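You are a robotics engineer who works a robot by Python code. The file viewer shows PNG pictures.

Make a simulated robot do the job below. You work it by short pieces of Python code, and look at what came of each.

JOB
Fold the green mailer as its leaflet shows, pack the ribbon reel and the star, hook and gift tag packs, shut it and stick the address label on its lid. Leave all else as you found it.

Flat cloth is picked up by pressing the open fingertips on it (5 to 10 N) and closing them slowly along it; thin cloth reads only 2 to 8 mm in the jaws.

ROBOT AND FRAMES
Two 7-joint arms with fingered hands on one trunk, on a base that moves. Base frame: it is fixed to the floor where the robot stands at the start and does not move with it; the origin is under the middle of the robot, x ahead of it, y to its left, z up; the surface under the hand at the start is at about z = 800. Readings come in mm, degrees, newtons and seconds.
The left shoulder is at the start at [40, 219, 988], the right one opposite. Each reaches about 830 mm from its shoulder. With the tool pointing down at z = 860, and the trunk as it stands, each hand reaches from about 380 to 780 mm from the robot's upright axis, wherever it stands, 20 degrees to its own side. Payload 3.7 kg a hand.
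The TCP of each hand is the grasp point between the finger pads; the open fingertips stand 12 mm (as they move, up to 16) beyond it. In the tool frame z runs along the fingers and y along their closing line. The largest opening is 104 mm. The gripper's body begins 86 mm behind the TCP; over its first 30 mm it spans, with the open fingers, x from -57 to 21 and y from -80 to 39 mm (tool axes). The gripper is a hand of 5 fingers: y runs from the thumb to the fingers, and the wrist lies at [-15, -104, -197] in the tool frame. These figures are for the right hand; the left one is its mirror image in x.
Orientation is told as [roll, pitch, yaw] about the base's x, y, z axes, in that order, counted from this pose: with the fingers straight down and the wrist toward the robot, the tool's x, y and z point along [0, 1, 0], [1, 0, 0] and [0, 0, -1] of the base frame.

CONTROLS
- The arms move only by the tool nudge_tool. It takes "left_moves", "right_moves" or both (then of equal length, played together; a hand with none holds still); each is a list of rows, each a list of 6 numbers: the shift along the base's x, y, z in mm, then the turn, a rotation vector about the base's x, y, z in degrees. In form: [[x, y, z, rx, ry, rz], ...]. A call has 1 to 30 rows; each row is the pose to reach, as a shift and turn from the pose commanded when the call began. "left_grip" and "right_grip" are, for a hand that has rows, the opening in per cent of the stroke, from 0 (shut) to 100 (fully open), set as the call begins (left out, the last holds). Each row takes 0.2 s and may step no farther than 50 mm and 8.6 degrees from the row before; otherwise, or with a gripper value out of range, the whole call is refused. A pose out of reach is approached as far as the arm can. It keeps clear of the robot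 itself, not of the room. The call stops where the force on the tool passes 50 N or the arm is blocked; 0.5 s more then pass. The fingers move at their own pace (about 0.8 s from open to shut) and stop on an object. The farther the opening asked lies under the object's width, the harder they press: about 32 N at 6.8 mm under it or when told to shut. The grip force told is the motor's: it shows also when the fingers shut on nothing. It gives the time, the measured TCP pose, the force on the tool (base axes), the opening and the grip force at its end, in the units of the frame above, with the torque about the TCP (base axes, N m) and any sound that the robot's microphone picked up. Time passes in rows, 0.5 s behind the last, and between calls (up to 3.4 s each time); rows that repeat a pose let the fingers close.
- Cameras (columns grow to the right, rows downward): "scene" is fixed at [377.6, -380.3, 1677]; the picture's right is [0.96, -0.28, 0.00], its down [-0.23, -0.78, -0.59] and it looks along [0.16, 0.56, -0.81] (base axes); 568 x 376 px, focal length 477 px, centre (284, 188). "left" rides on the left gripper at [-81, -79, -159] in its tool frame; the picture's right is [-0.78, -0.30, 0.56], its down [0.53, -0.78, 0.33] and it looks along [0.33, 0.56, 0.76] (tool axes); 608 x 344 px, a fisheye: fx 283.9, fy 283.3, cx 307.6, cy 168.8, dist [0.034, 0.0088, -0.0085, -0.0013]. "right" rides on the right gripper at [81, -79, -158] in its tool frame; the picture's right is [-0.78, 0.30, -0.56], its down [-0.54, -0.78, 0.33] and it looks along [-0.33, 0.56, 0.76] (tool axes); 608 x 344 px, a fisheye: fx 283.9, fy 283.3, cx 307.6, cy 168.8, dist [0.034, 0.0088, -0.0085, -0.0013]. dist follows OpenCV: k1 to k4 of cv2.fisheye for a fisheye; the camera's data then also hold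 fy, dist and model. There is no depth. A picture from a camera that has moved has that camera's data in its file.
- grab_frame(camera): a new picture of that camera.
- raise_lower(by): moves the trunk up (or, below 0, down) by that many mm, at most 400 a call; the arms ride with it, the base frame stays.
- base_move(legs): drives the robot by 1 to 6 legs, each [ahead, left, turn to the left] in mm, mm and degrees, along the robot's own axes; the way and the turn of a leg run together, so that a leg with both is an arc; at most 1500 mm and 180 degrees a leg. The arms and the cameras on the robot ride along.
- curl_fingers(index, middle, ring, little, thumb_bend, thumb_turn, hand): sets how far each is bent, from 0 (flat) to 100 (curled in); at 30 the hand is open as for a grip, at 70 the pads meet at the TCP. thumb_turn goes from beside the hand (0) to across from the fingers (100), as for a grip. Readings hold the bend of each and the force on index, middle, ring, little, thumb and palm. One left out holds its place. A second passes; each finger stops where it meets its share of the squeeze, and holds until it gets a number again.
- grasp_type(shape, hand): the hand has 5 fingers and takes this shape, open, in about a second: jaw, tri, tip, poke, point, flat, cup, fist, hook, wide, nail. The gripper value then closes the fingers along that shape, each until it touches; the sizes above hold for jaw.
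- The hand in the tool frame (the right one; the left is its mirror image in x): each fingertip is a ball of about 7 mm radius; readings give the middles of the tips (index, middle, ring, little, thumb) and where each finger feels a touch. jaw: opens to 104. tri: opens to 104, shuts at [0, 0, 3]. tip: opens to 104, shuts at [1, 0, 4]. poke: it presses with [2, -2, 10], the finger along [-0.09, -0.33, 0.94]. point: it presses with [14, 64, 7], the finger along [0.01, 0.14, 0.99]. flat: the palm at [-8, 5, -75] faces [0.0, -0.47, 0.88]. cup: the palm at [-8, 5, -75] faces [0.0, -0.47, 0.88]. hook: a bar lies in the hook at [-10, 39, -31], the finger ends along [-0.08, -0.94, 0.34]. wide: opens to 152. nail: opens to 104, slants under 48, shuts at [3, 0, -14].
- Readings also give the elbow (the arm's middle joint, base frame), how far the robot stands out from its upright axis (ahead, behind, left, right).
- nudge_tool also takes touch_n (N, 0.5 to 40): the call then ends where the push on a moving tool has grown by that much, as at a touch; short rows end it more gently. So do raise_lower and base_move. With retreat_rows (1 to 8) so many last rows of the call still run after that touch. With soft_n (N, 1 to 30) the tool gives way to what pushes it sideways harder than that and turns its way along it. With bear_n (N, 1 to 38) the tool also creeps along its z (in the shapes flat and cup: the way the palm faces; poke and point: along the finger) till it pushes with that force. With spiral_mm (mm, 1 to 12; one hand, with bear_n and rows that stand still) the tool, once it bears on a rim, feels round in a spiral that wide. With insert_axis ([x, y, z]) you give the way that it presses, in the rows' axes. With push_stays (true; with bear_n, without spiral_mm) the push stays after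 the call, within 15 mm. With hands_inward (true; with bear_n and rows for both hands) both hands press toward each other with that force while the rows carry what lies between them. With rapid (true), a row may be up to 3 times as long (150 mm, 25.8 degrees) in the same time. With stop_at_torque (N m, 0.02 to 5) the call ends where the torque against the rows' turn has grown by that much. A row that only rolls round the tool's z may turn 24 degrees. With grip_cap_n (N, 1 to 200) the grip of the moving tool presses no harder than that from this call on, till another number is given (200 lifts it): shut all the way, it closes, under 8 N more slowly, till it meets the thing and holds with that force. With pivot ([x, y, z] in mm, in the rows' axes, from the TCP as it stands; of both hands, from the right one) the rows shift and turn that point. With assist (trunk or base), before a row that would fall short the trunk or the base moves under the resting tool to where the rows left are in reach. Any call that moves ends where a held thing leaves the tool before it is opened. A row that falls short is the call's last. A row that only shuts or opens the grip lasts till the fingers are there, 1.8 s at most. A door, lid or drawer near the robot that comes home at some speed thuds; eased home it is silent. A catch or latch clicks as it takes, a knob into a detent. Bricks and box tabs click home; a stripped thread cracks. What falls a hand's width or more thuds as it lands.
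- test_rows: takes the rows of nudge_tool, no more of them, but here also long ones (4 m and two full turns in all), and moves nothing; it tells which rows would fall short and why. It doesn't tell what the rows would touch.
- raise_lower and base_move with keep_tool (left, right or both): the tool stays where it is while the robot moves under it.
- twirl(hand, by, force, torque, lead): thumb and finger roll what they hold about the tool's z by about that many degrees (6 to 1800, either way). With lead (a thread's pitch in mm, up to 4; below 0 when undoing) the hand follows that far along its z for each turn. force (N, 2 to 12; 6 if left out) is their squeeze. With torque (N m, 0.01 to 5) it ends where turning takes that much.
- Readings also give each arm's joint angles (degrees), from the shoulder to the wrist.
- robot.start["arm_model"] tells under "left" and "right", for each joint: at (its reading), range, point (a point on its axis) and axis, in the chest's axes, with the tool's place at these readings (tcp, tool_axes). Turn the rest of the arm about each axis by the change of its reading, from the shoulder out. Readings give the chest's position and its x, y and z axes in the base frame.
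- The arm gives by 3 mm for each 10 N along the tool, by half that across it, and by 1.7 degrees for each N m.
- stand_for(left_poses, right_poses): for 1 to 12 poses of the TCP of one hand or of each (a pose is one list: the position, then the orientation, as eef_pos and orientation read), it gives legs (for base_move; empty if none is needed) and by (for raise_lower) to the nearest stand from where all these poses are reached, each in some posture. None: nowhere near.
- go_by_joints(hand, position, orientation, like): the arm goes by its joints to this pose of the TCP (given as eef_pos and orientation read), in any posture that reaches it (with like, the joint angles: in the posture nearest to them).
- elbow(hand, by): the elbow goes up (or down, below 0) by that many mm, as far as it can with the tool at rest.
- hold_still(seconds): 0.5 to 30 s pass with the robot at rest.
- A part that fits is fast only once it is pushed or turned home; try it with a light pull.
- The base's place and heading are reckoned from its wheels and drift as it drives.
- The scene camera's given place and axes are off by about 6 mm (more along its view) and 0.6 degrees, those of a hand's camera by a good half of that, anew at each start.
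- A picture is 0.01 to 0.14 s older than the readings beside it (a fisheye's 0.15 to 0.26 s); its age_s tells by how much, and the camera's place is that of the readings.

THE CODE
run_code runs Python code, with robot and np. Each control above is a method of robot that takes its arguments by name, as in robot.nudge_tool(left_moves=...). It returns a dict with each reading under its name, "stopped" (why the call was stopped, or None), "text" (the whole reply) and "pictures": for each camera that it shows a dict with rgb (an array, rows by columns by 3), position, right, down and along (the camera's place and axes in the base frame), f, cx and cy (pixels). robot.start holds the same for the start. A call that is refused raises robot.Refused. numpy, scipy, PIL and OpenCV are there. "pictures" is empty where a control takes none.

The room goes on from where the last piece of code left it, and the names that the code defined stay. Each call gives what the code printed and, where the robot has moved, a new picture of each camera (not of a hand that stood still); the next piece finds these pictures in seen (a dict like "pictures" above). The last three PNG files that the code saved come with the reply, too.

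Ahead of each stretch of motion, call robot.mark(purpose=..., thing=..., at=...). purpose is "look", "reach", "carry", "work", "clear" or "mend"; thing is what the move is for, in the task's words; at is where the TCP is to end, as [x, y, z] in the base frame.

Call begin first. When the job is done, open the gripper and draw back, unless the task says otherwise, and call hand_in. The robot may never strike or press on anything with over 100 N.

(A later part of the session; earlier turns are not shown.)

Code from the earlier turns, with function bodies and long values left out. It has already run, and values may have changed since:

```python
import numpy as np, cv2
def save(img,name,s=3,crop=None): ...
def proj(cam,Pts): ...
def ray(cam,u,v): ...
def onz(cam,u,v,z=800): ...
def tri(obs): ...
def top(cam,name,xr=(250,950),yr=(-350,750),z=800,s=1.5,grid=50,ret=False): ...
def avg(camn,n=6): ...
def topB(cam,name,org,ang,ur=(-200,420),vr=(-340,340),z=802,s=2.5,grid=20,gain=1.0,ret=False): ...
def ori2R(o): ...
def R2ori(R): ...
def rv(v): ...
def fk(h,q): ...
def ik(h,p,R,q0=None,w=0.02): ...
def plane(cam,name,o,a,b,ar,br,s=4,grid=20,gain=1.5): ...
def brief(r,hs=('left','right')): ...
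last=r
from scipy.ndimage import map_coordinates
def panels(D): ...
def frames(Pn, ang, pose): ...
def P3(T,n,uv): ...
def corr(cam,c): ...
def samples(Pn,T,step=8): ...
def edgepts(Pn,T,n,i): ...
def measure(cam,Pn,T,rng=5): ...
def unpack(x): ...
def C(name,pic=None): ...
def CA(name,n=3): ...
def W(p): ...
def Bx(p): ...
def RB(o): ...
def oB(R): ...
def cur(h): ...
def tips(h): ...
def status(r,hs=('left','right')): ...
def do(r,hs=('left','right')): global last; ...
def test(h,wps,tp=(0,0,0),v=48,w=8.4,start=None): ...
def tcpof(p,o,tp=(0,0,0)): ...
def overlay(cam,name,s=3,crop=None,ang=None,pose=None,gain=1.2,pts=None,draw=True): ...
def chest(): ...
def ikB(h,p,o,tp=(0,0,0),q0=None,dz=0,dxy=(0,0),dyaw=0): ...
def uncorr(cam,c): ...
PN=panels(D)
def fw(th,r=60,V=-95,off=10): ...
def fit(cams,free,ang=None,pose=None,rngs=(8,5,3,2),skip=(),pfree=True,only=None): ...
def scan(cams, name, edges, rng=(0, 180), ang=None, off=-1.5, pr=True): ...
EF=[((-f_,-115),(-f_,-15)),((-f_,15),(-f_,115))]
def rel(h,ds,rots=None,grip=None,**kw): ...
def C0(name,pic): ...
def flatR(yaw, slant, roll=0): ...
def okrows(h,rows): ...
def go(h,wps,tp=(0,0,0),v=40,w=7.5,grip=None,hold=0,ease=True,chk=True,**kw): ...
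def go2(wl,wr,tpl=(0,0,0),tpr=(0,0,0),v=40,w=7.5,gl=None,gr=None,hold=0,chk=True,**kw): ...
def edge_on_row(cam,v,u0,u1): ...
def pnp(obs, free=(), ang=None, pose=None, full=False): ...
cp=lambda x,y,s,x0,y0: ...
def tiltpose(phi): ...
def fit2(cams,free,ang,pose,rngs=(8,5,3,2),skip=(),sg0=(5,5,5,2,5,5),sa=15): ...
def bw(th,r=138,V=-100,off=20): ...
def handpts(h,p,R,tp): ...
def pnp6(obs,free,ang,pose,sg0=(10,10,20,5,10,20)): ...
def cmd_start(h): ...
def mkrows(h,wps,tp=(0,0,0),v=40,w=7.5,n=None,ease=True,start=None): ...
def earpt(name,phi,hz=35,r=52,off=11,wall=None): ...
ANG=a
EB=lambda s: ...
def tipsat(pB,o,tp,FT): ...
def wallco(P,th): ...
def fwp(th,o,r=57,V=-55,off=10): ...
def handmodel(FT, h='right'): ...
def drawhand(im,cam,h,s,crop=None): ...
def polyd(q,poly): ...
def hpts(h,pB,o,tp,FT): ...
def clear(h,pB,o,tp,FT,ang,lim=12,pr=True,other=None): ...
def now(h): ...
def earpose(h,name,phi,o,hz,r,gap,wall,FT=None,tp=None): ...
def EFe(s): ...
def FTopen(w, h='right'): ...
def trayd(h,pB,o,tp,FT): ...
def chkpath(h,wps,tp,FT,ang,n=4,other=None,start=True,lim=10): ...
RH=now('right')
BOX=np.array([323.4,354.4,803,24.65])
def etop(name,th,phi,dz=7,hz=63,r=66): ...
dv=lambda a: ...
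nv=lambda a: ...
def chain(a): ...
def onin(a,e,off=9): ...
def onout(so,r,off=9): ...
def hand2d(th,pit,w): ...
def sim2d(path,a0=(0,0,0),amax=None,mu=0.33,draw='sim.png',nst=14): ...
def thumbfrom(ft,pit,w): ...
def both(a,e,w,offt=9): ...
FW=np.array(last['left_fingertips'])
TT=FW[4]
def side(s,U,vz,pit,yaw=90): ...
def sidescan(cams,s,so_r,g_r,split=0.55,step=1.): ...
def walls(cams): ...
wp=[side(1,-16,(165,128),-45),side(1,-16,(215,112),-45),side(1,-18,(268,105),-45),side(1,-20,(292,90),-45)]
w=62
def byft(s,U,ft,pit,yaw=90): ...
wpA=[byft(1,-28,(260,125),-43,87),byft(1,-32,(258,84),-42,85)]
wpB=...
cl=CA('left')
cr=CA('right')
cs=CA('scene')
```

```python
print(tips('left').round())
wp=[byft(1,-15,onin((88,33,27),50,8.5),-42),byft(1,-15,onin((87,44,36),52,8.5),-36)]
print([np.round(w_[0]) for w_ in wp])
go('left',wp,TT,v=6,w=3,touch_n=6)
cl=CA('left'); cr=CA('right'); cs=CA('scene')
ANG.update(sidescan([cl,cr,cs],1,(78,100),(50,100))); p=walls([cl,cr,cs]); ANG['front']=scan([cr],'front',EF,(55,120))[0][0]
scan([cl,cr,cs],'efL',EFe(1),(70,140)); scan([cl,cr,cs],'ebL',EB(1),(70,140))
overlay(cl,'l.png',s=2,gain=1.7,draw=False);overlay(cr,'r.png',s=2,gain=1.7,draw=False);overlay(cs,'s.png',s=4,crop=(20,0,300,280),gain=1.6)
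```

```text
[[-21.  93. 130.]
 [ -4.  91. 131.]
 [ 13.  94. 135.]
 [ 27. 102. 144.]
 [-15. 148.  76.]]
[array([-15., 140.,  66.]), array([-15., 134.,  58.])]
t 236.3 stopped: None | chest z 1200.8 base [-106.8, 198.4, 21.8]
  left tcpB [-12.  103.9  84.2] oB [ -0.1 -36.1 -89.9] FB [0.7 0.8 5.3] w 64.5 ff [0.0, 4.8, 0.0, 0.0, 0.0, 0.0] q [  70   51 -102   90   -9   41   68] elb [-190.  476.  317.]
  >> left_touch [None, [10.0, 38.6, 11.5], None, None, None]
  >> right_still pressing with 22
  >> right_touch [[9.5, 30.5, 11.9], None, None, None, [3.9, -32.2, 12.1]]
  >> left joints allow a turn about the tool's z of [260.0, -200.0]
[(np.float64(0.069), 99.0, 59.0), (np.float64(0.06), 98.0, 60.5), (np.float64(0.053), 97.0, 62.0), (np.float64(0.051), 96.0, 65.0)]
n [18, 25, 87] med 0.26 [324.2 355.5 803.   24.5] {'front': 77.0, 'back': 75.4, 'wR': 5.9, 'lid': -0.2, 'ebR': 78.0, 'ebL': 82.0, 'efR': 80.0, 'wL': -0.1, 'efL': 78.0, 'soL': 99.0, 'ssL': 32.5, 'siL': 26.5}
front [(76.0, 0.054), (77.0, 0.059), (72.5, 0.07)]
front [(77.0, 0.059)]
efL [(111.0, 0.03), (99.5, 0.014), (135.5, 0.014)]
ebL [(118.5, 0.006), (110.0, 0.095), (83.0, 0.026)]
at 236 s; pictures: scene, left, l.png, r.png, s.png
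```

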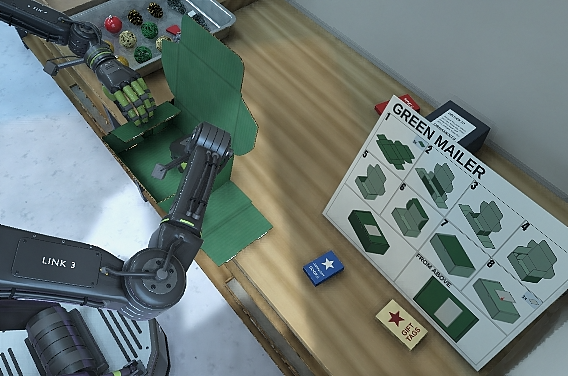

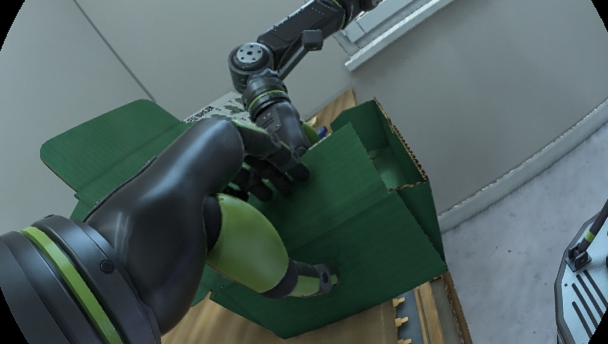

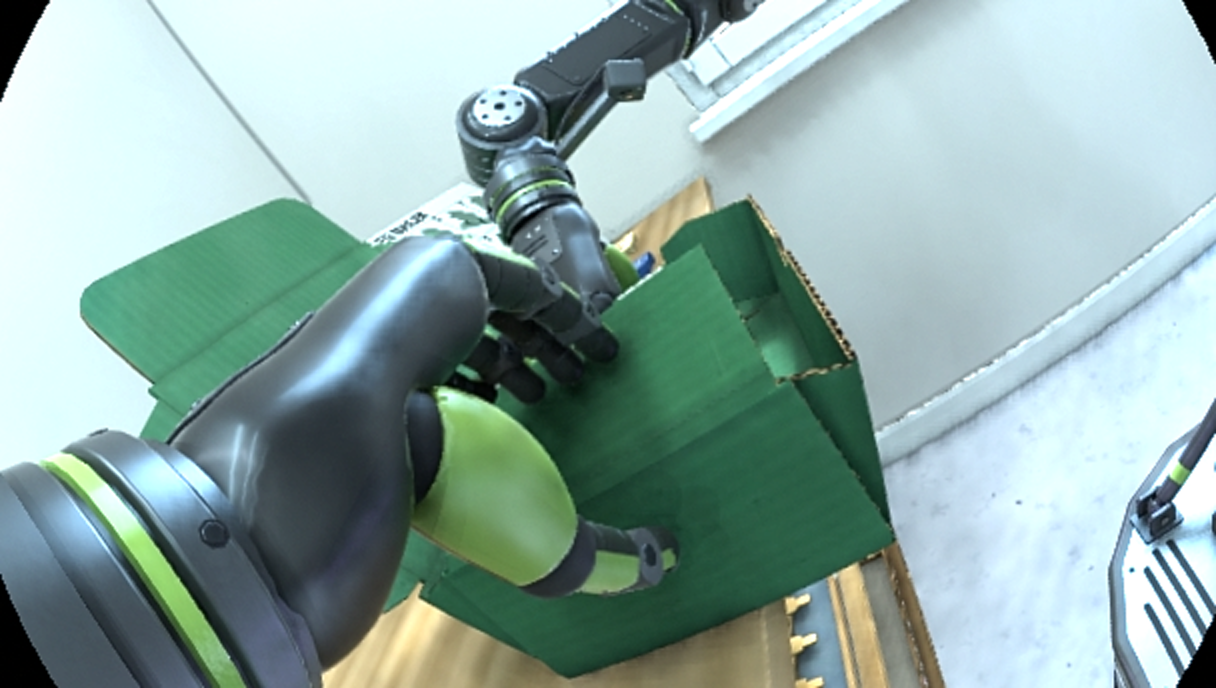

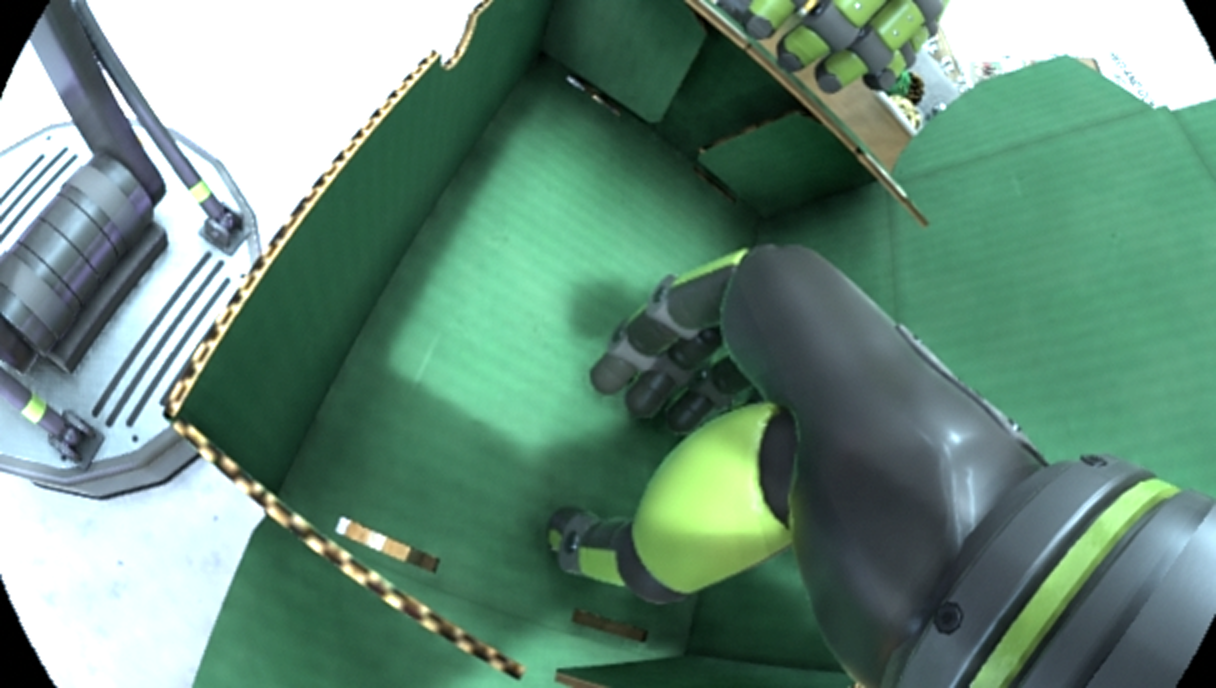

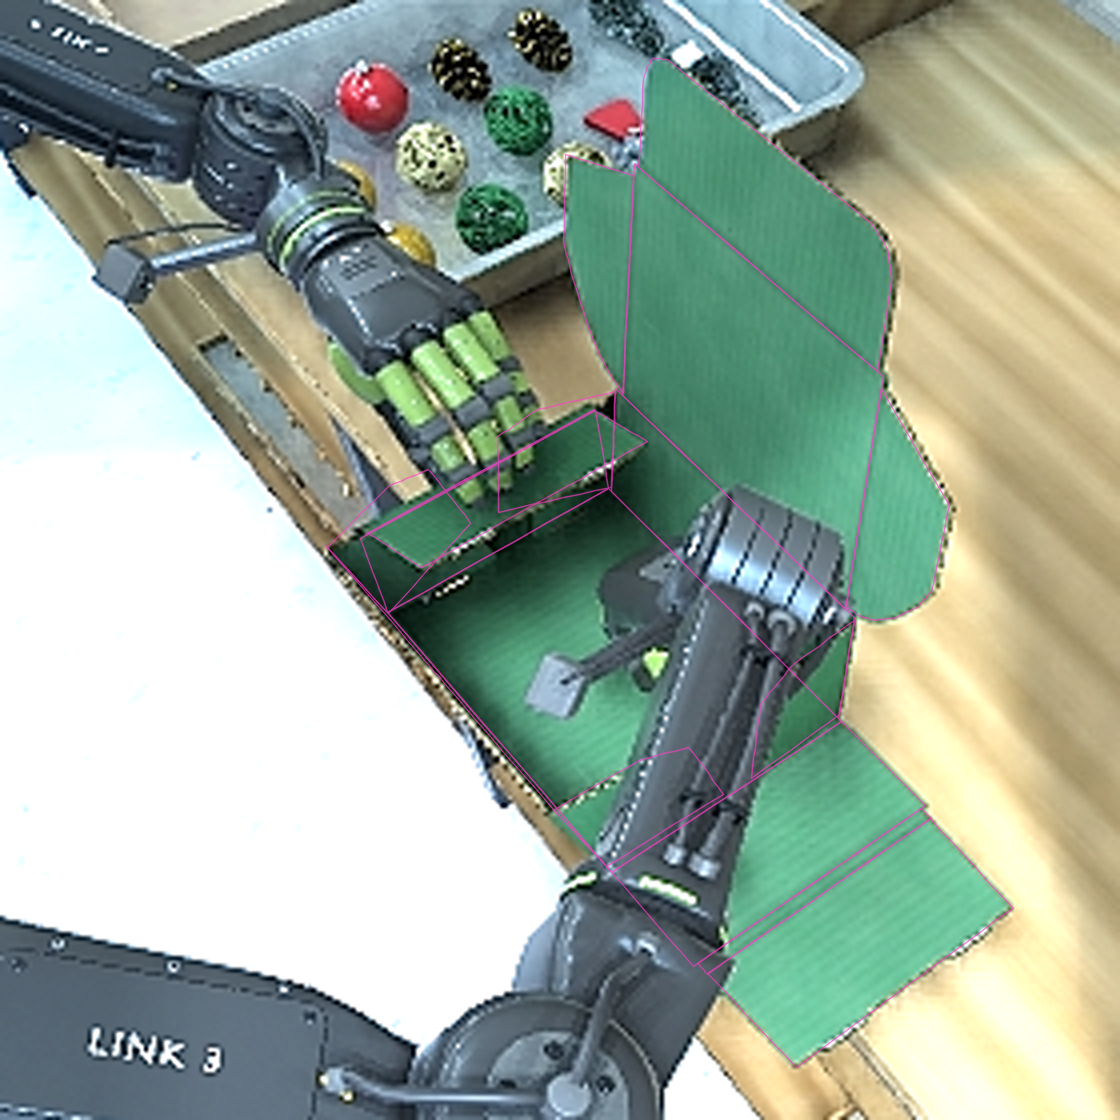

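```python
A={**ANG,'efL':110,'ebL':110}
overlay(cl,'l.png',s=6,gain=2.2,crop=(300,90,470,290),ang=A,pose=np.r_[BOX[:2],801.5,BOX[3]])
overlay(cl,'l2.png',s=8,gain=2.6,crop=(350,150,450,240),draw=False)
overlay(cr,'r.png',s=5,gain=2.0,crop=(250,0,480,130),ang=A,pose=np.r_[BOX[:2],801.5,BOX[3]])
```

```text
at 236 s; pictures: l.png, l2.png, r.png
```

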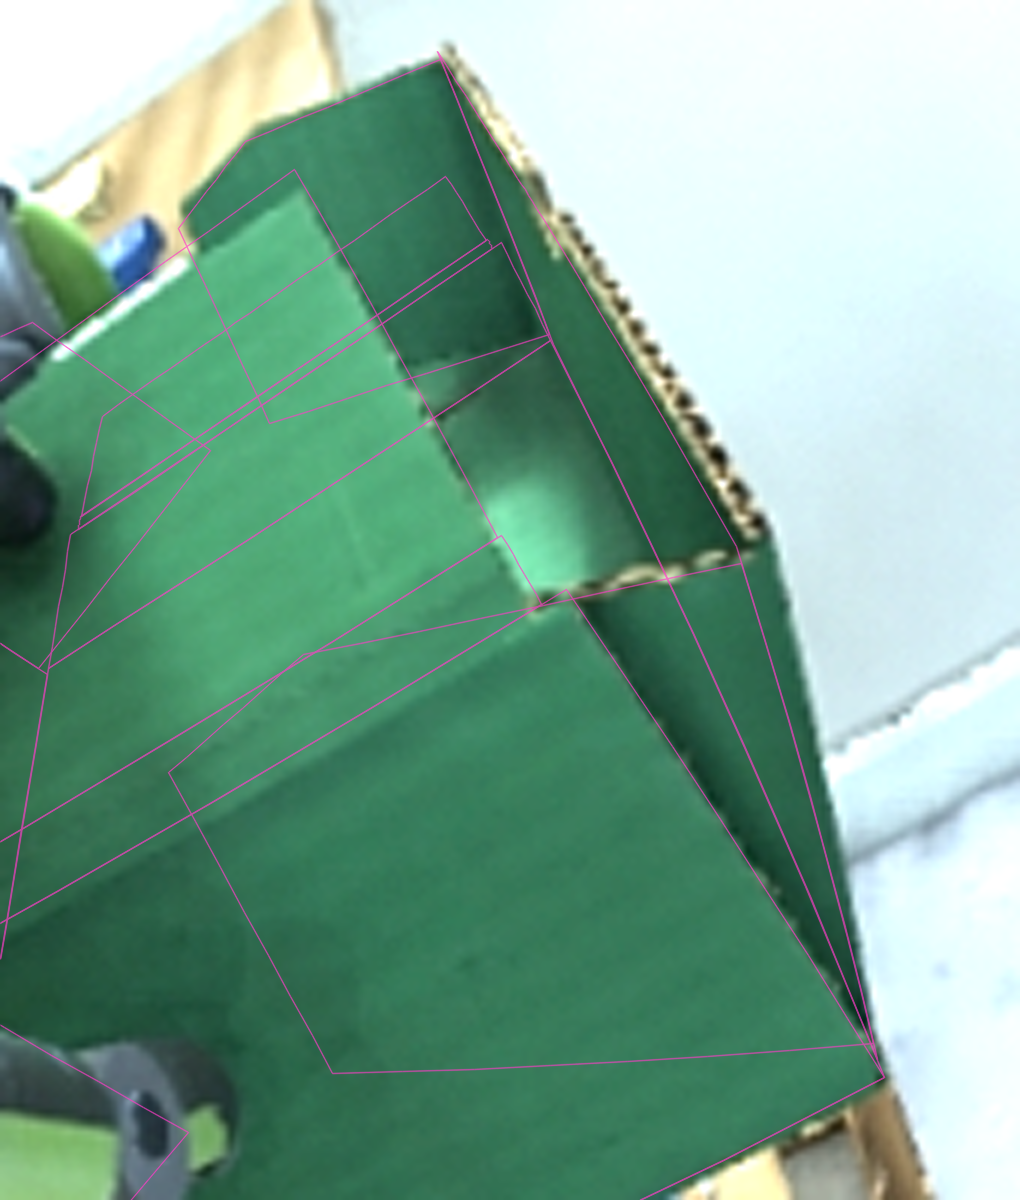

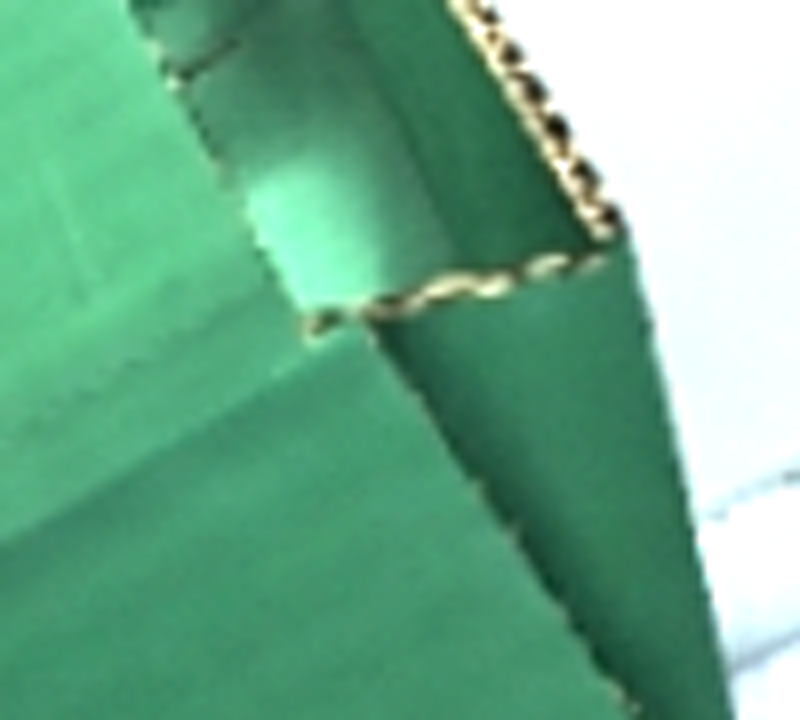

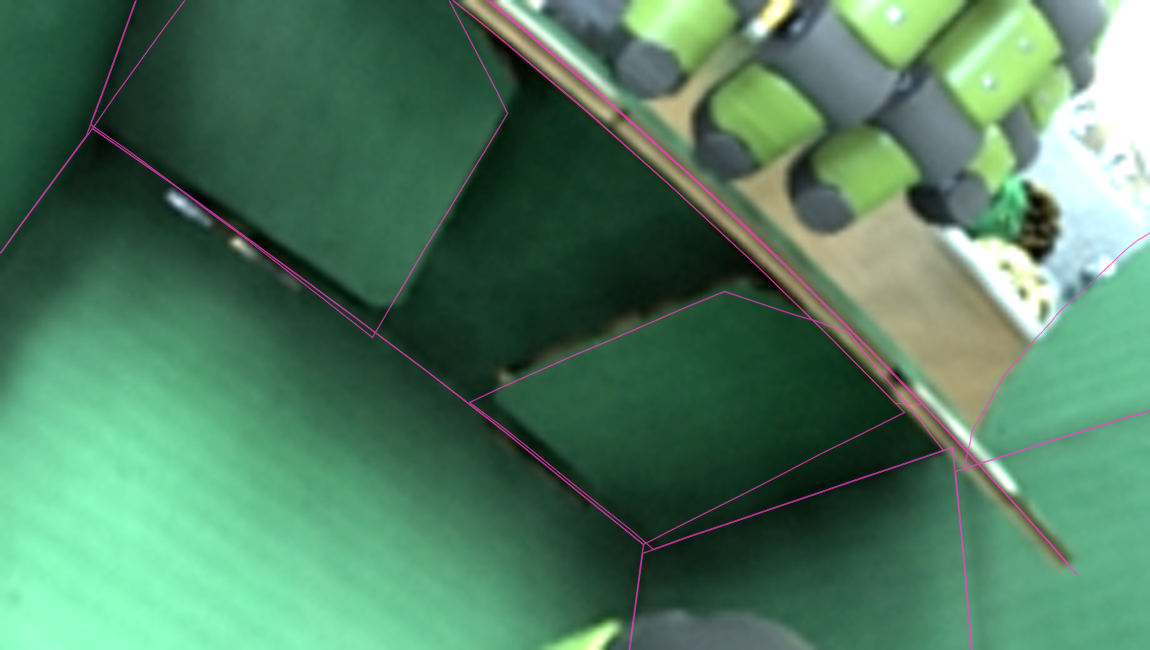

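```python
print(tips('left').round())
wp=[byft(1,-15,(71,96),-32),byft(1,-15,(68,85),-27)]
print([np.round(w_[0]) for w_ in wp])
go('left',wp,TT,v=4,w=3,touch_n=7)
def state(s=1,g=(60,120),so=(78,104)):
    global cl,cr,cs
    cl=CA('left'); cr=CA('right'); cs=CA('scene')
    ANG.update(sidescan([cl,cr,cs],s,so,g)); p=walls([cl,cr,cs]); ANG['front']=scan([cr if s>0 else cl],'front',EF,(55,120),pr=False)[0][0]
    overlay(cl,'l.png',s=2,gain=1.7,draw=False);overlay(cr,'r.png',s=2,gain=1.7,draw=False);overlay(cs,'s.png',s=4,crop=(20,0,300,280),gain=1.6)
    return p
p=state()
```

```text
[[-18.  71. 103.]
 [ -1.  71. 104.]
 [ 16.  72. 107.]
 [ 30.  78. 118.]
 [-12. 135.  58.]]
[array([-15., 137.,  57.]), array([-15., 137.,  52.])]
t 237.7 stopped: None | chest z 1200.8 base [-106.8, 198.4, 21.8]
  left tcpB [-15.5 103.6  79.1] oB [  0.6 -27.6 -89.9] FB [3.  1.8 9.1] w 64.5 ff [0.0, 9.4, 0.0, 0.1, 0.0, 0.0] q [  78   50 -109   94  -16   34   77] elb [-177.  477.  345.]
  >> left_touch [None, [9.0, 37.6, 11.9], None, None, None]
  >> right_still pressing with 22
  >> right_touch [[10.0, 29.8, 12.4], None, None, None, [4.2, -32.0, 12.1]]
  >> left joints allow a turn about the tool's z of [360.0, -190.0]
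[(np.float64(0.054), 95.0, 78.0), (np.float64(0.054), 94.0, 79.5), (np.float64(0.053), 96.0, 76.5), (np.float64(0.053), 97.0, 75.0)]
n [19, 27, 87] med 0.35 [323.6 356.7 803.   24.6] {'front': 77.0, 'back': 75.0, 'wR': 5.9, 'lid': -0.2, 'ebR': 78.0, 'ebL': 82.0, 'efR': 80.0, 'wL': -0.1, 'efL': 78.0, 'soL': 95.0, 'ssL': 42.9, 'siL': 35.1}
front [(77.5, 0.053), (77.0, 0.057), (72.5, 0.069)]
at 238 s; pictures: scene, left, l.png, r.png, s.png
```

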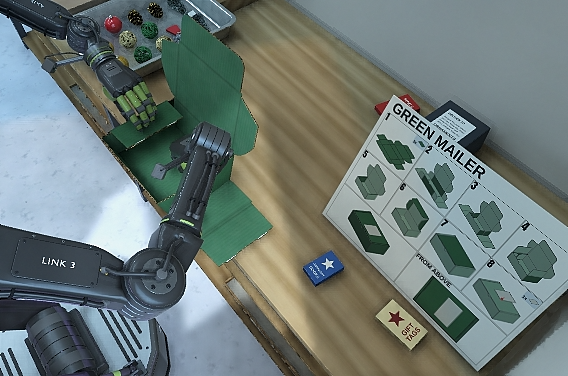

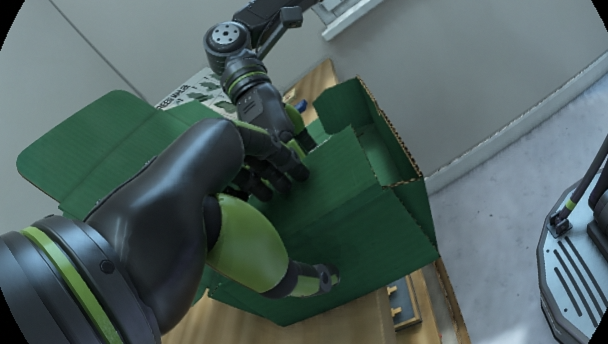

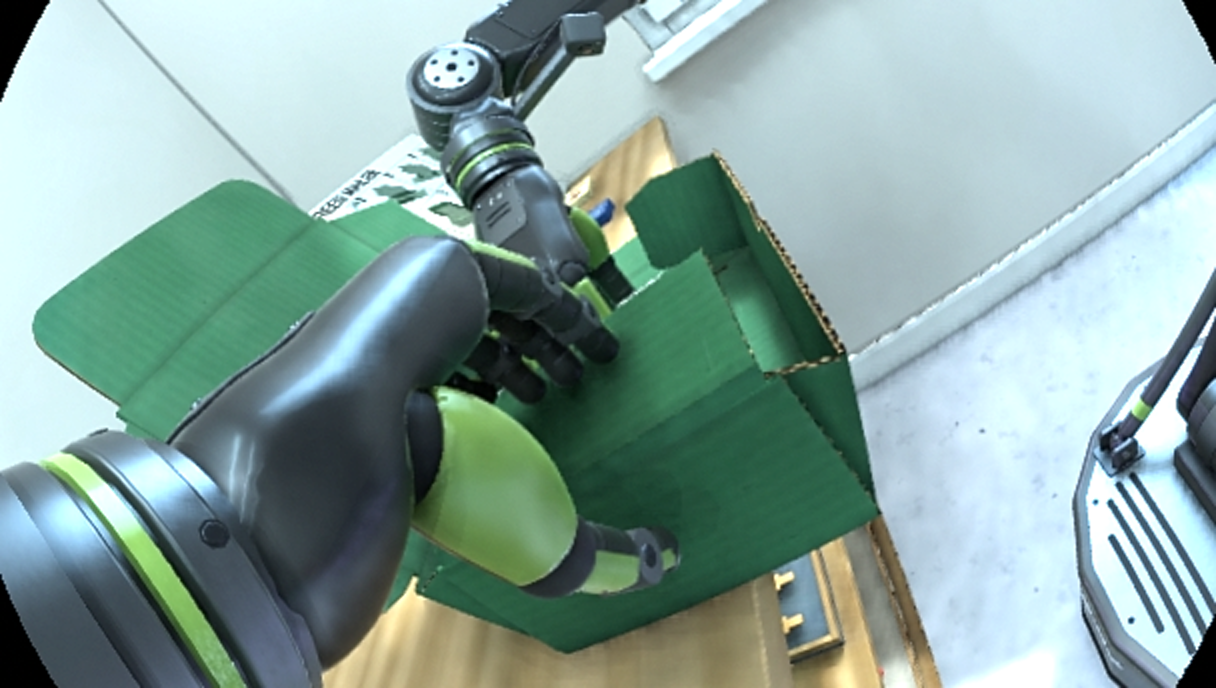

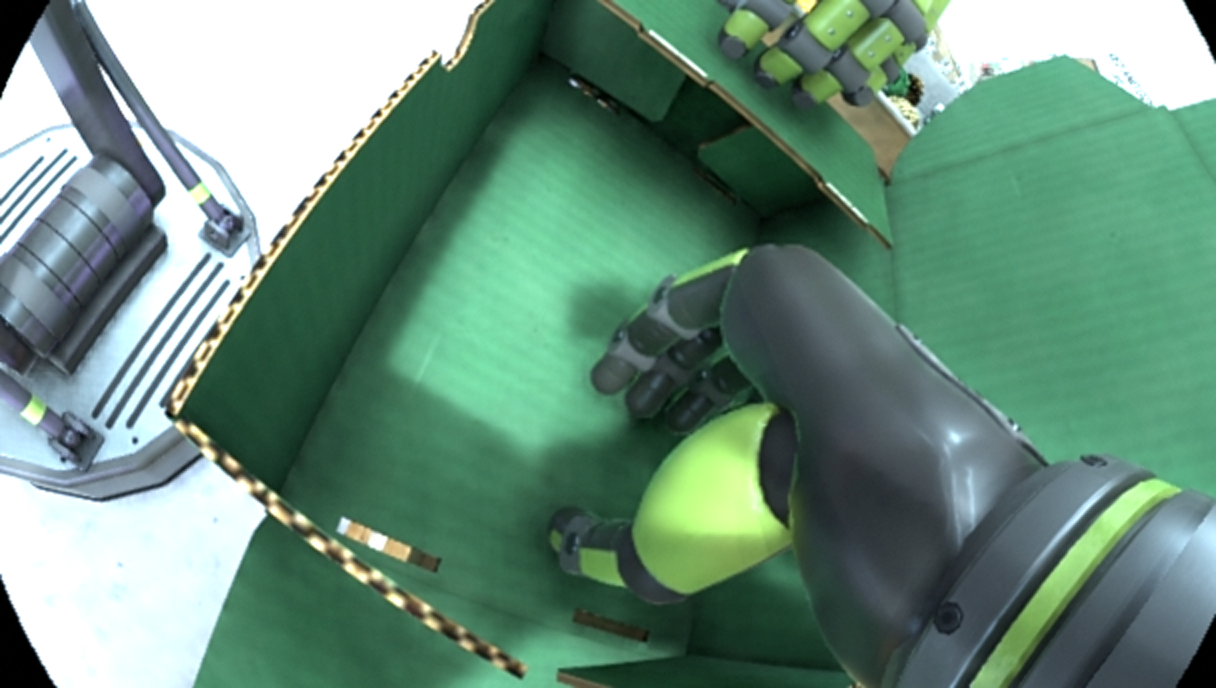

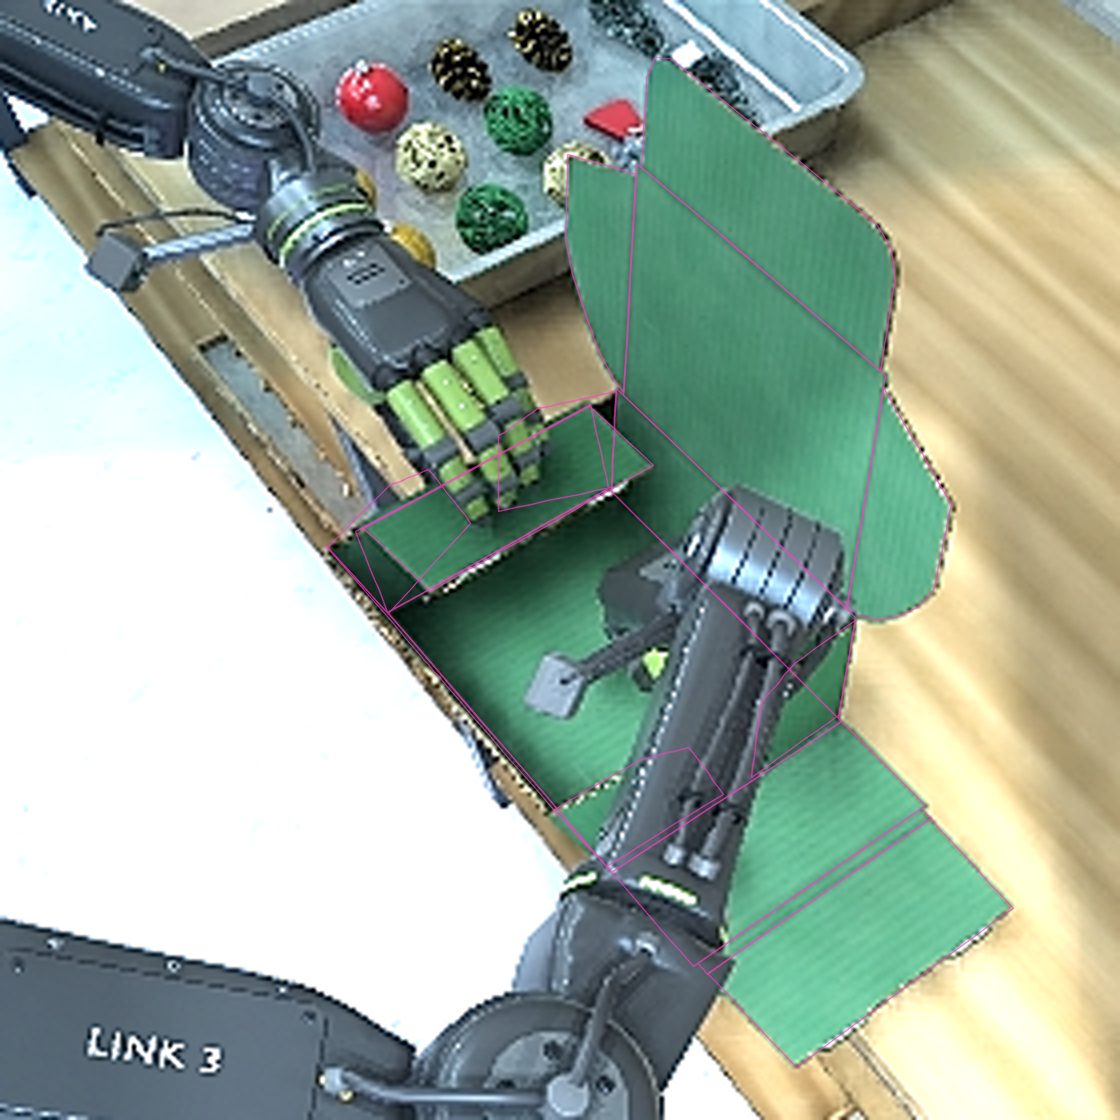

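```python
FR=np.array(last['right_fingertips']); FRo=FTopen(42)
r=scan([cr,cs],'ebR',EB(-1),(60,100)); r2=scan([cl,cr,cs],'efR',EFe(-1),(60,100))
TGR=np.array([-2.5,28,8.6]); Oe=[0,-4,50]
LH=now('left'); ANG.update(efL=106,ebL=106)
wpA=[([14,-35,50],[0,0,84]),([18,-60,100],[0,-2,72]),(etop('ebR',75,78,20),Oe)]
chkpath('right',wpA,TGR,FRo,{},other=LH,lim=12)
wp1=[(etop('ebR',th,78,0),Oe) for th in (75,81,86,89)]
for w_,th in zip(wp1,(75,81,86,89)): clear('right',*w_,TGR,FRo,{'back':th},other=LH,lim=20); print('  ',ikB('right',*w_,TGR))
overlay(cr,'r.png',s=3,gain=1.7,crop=(200,200,608,344))
```

```text
ebR [(78.0, 0.039), (80.0, 0.023)]
efR [(91.0, 0.002), (78.5, 0.122), (81.5, 0.021)]
[ 14 -35  50] [ 0  0 84] {'base': (8, 'M3', 'in', [26, -32]), 'table': (11, 'M3')}
[ 18 -60 100] [ 0 -2 72] {}
[  32 -133   97] [ 0 -4 50] {'ebR': (12, 'M3', 'out', [162, -184])}
[  32 -133   77] [ 0 -4 50] {'ebR': (-2, 'M3', 'out', [146, -179])}
   q [ 42  51 -49 106  71 -56 -13] err 0.0 elbow [-289. -425.  249.] wrist [ -53. -253.  274.]
[  24 -133   72] [ 0 -4 50] {'ebR': (-2, 'M3', 'out', [146, -178])}
   q [ 40  52 -49 107  70 -56 -12] err 0.0 elbow [-296. -427.  247.] wrist [ -60. -253.  268.]
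[  18 -133   67] [ 0 -4 50] {'ebR': (-3, 'M3', 'out', [145, -178])}
   q [ 39  52 -49 108  69 -55 -12] err 0.0 elbow [-301. -429.  246.] wrist [ -66. -253.  264.]
[  15 -133   64] [ 0 -4 50] {'efR': (19, 'I3', 'in', [-122, -216]), 'ebR': (-3, 'M3', 'out', [145, -178]), 'wR': (20, 'L1', 'in', [203, -164])}
   q [ 38  53 -49 108  69 -55 -12] err 0.0 elbow [-304. -430.  245.] wrist [ -70. -253.  260.]
at 238 s; pictures: r.png
```

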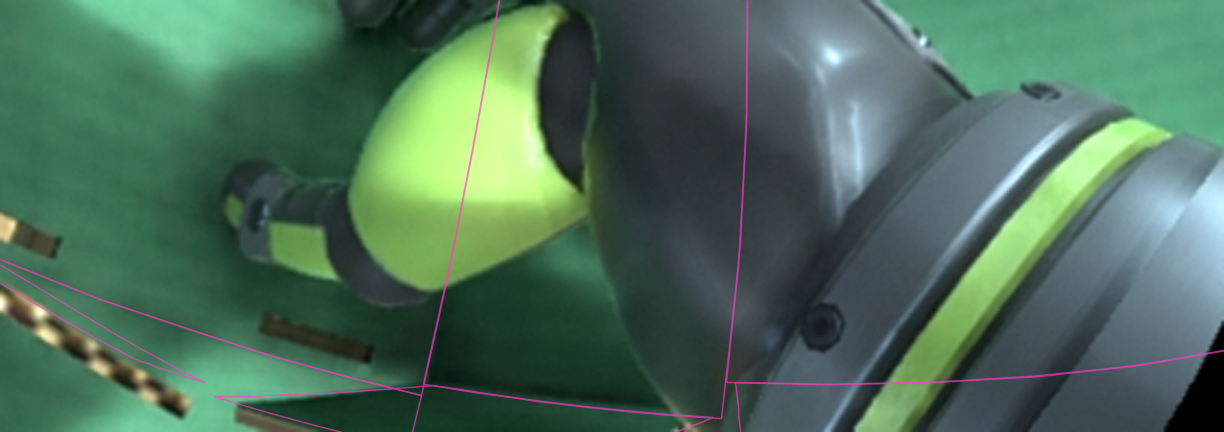

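```python
robot.mark(purpose='reach',thing='top edge of the right back ear (to stand the back wall up)',at=tcpof(etop('ebR',75,78,8),Oe,TGR))
wpA=[([14,-35,50],[0,0,84]),([18,-60,102],[0,-2,72]),(etop('ebR',75,78.5,22,65,62),Oe),(etop('ebR',75,78.5,9,65,62),Oe)]
go('right',wpA,TGR,v=28,w=7)
p=state()
overlay(cr,'r.png',s=4,gain=1.7,crop=(200,120,440,300),pts=W(etop('ebR',75,78.5,0,65,62)))
print(tips('right').round(), np.array(last['right_fingertips']), last['left_ft_force'])
```

```text
t 240.6 stopped: None | chest z 1200.0 base [-106.8, 198.4, 21.8]
  right tcpB [  11.5 -153.6   90.8] oB [ 0.4 -3.9 50.1] FB [ 0.1 -0.  -0.1] w 42.5 ff [0.0, 0.0, 0.1, 0.1, 0.0, 0.0] q [ 44  52 -52 107  72 -56 -11] elb [-287. -430.  259.]
  >> left_touch [None, [9.0, 38.3, 11.9], None, None, None]
  >> right joints allow a turn about the tool's z of [100.0, -170.0]
[(np.float64(0.063), 92.0, 85.5), (np.float64(0.061), 91.0, 87.0), (np.float64(0.058), 93.0, 84.0), (np.float64(0.058), 95.0, 79.5)]
n [24, 42, 94] med 0.23 [323.  354.3 803.   24.8] {'front': 77.0, 'back': 74.8, 'wR': 5.9, 'lid': -0.2, 'ebR': 78.0, 'ebL': 106.0, 'efR': 80.0, 'wL': -0.1, 'efL': 106.0, 'soL': 92.0, 'ssL': 47.0, 'siL': 38.5}
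front [(77.5, 0.057), (75.0, 0.032), (72.5, 0.071)]
[[  26. -128.   90.]
 [  38. -139.   89.]
 [  52. -149.   92.]
 [  63. -159.  105.]
 [  -7. -176.   86.]] [[  5.9  28.9   3.3]
 [-11.1  28.3   3.3]
 [-28.1  29.1   0.1]
 [-43.   30.4 -12.1]
 [ -0.6 -29.2   3.1]] [-0.8, 3.5, 10.2]
at 241 s; pictures: scene, right, l.png, s.png, r.png
```

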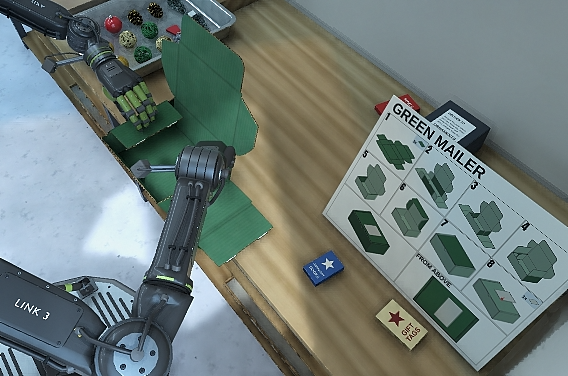

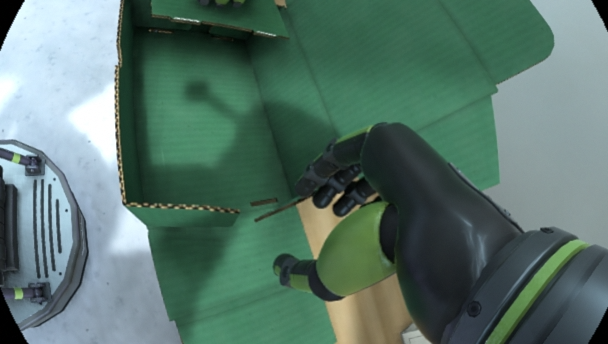

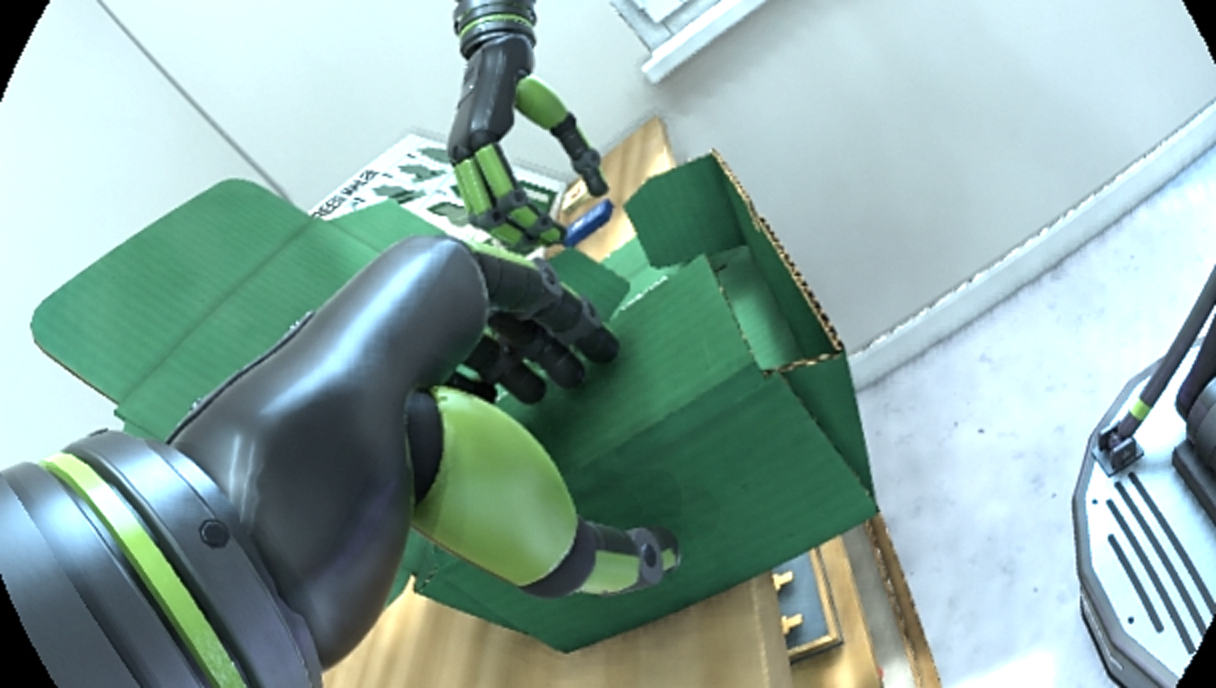

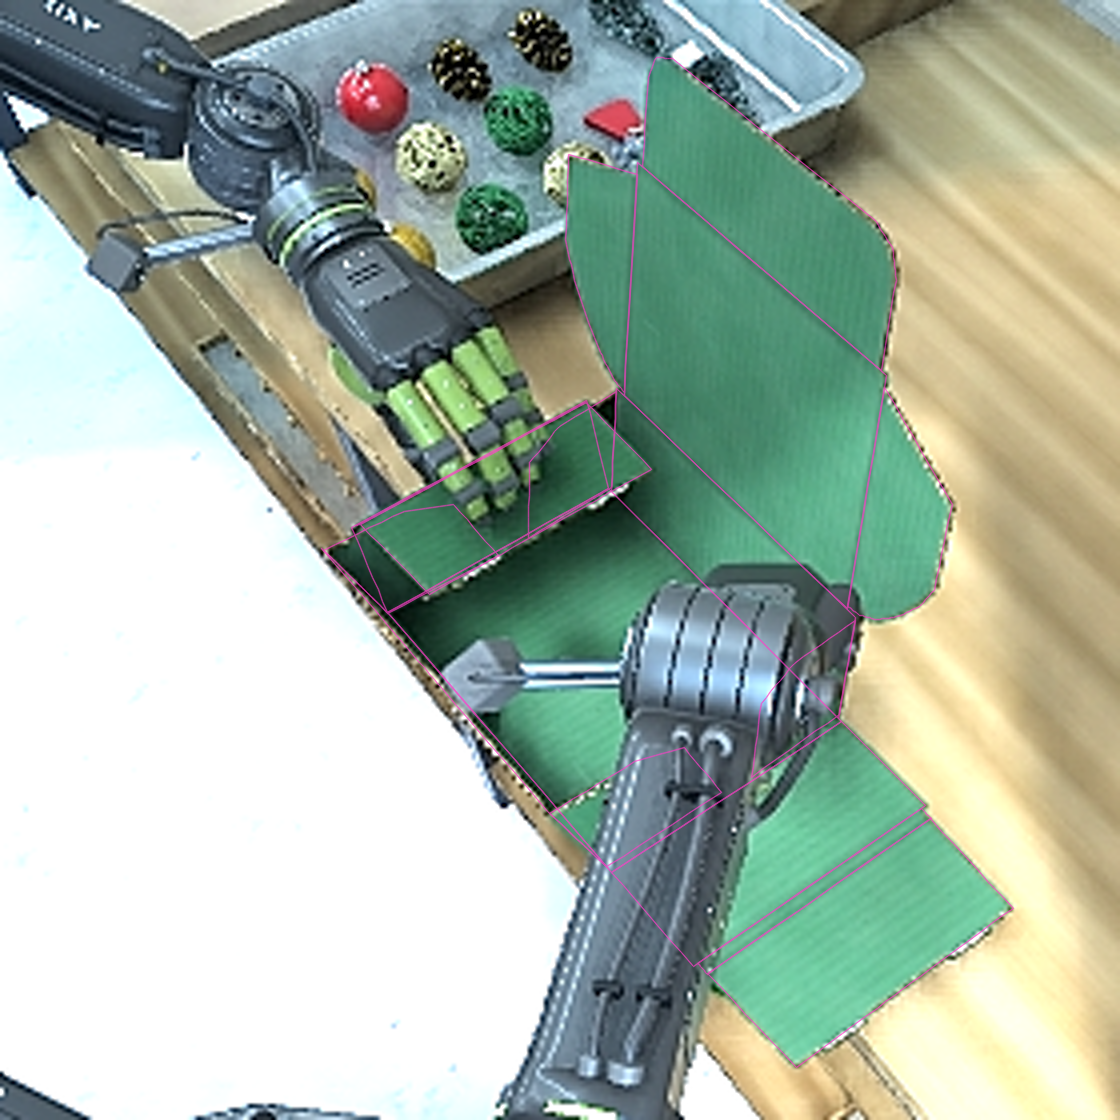

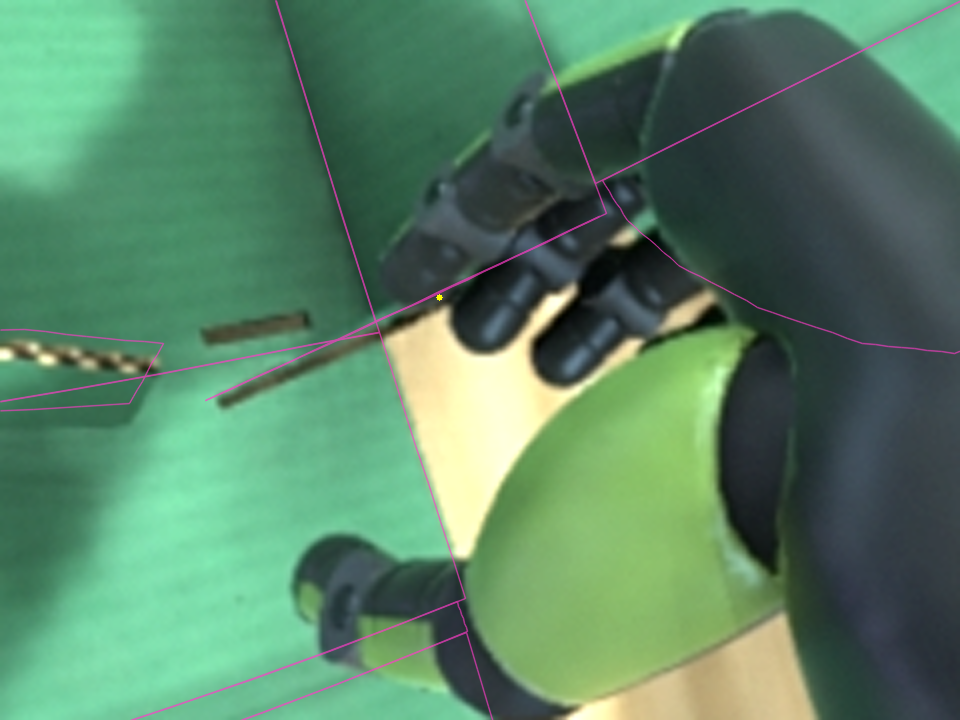

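```python
wp1=[(etop('ebR',th,78,0.5,65,62),Oe) for th in (75,81,86,90)]
robot.mark(purpose='work',thing='back wall of the green mailer (stand it upright by its ear)',at=tcpof(*wp1[-1],TGR))
go('right',wp1,TGR,v=5,touch_n=9)
ANG['back']=86; p=state()
print(np.array(last['left_ft_force'])@rv([0,0,BOX[3]]))
```

```text
t 243.2 stopped: None | chest z 1198.8 base [-106.8, 198.4, 21.8]
  right tcpB [  -1.7 -153.1   73.7] oB [ 0.  -4.5 50.1] FB [-1.6 -0.3  2.1] w 42.7 ff [0.0, 2.1, 0.1, 0.0, 0.0, 0.1] q [ 42  54 -54 109  70 -52 -10] elb [-300. -437.  256.]
  >> left_touch [None, [9.2, 38.0, 12.5], None, None, None]
  >> right_touch [None, [-9.7, 43.9, 0.5], None, None, None]
  >> right joints allow a turn about the tool's z of [100.0, -170.0]
[(np.float64(0.064), 91.0, 87.0), (np.float64(0.064), 96.0, 78.0), (np.float64(0.063), 95.0, 79.5), (np.float64(0.062), 94.0, 81.0)]
n [21, 41, 98] med 0.31 [323.3 355.4 803.   24.7] {'front': 75.0, 'back': 75.0, 'wR': 5.9, 'lid': -0.2, 'ebR': 78.0, 'ebL': 106.0, 'efR': 80.0, 'wL': -0.1, 'efL': 106.0, 'soL': 91.0, 'ssL': 47.9, 'siL': 39.1}
front [(77.0, 0.057), (76.0, 0.036), (72.5, 0.065)]
[0.9 4.2 9.1]
at 243 s; pictures: scene, right, l.png, r.png, s.png
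```

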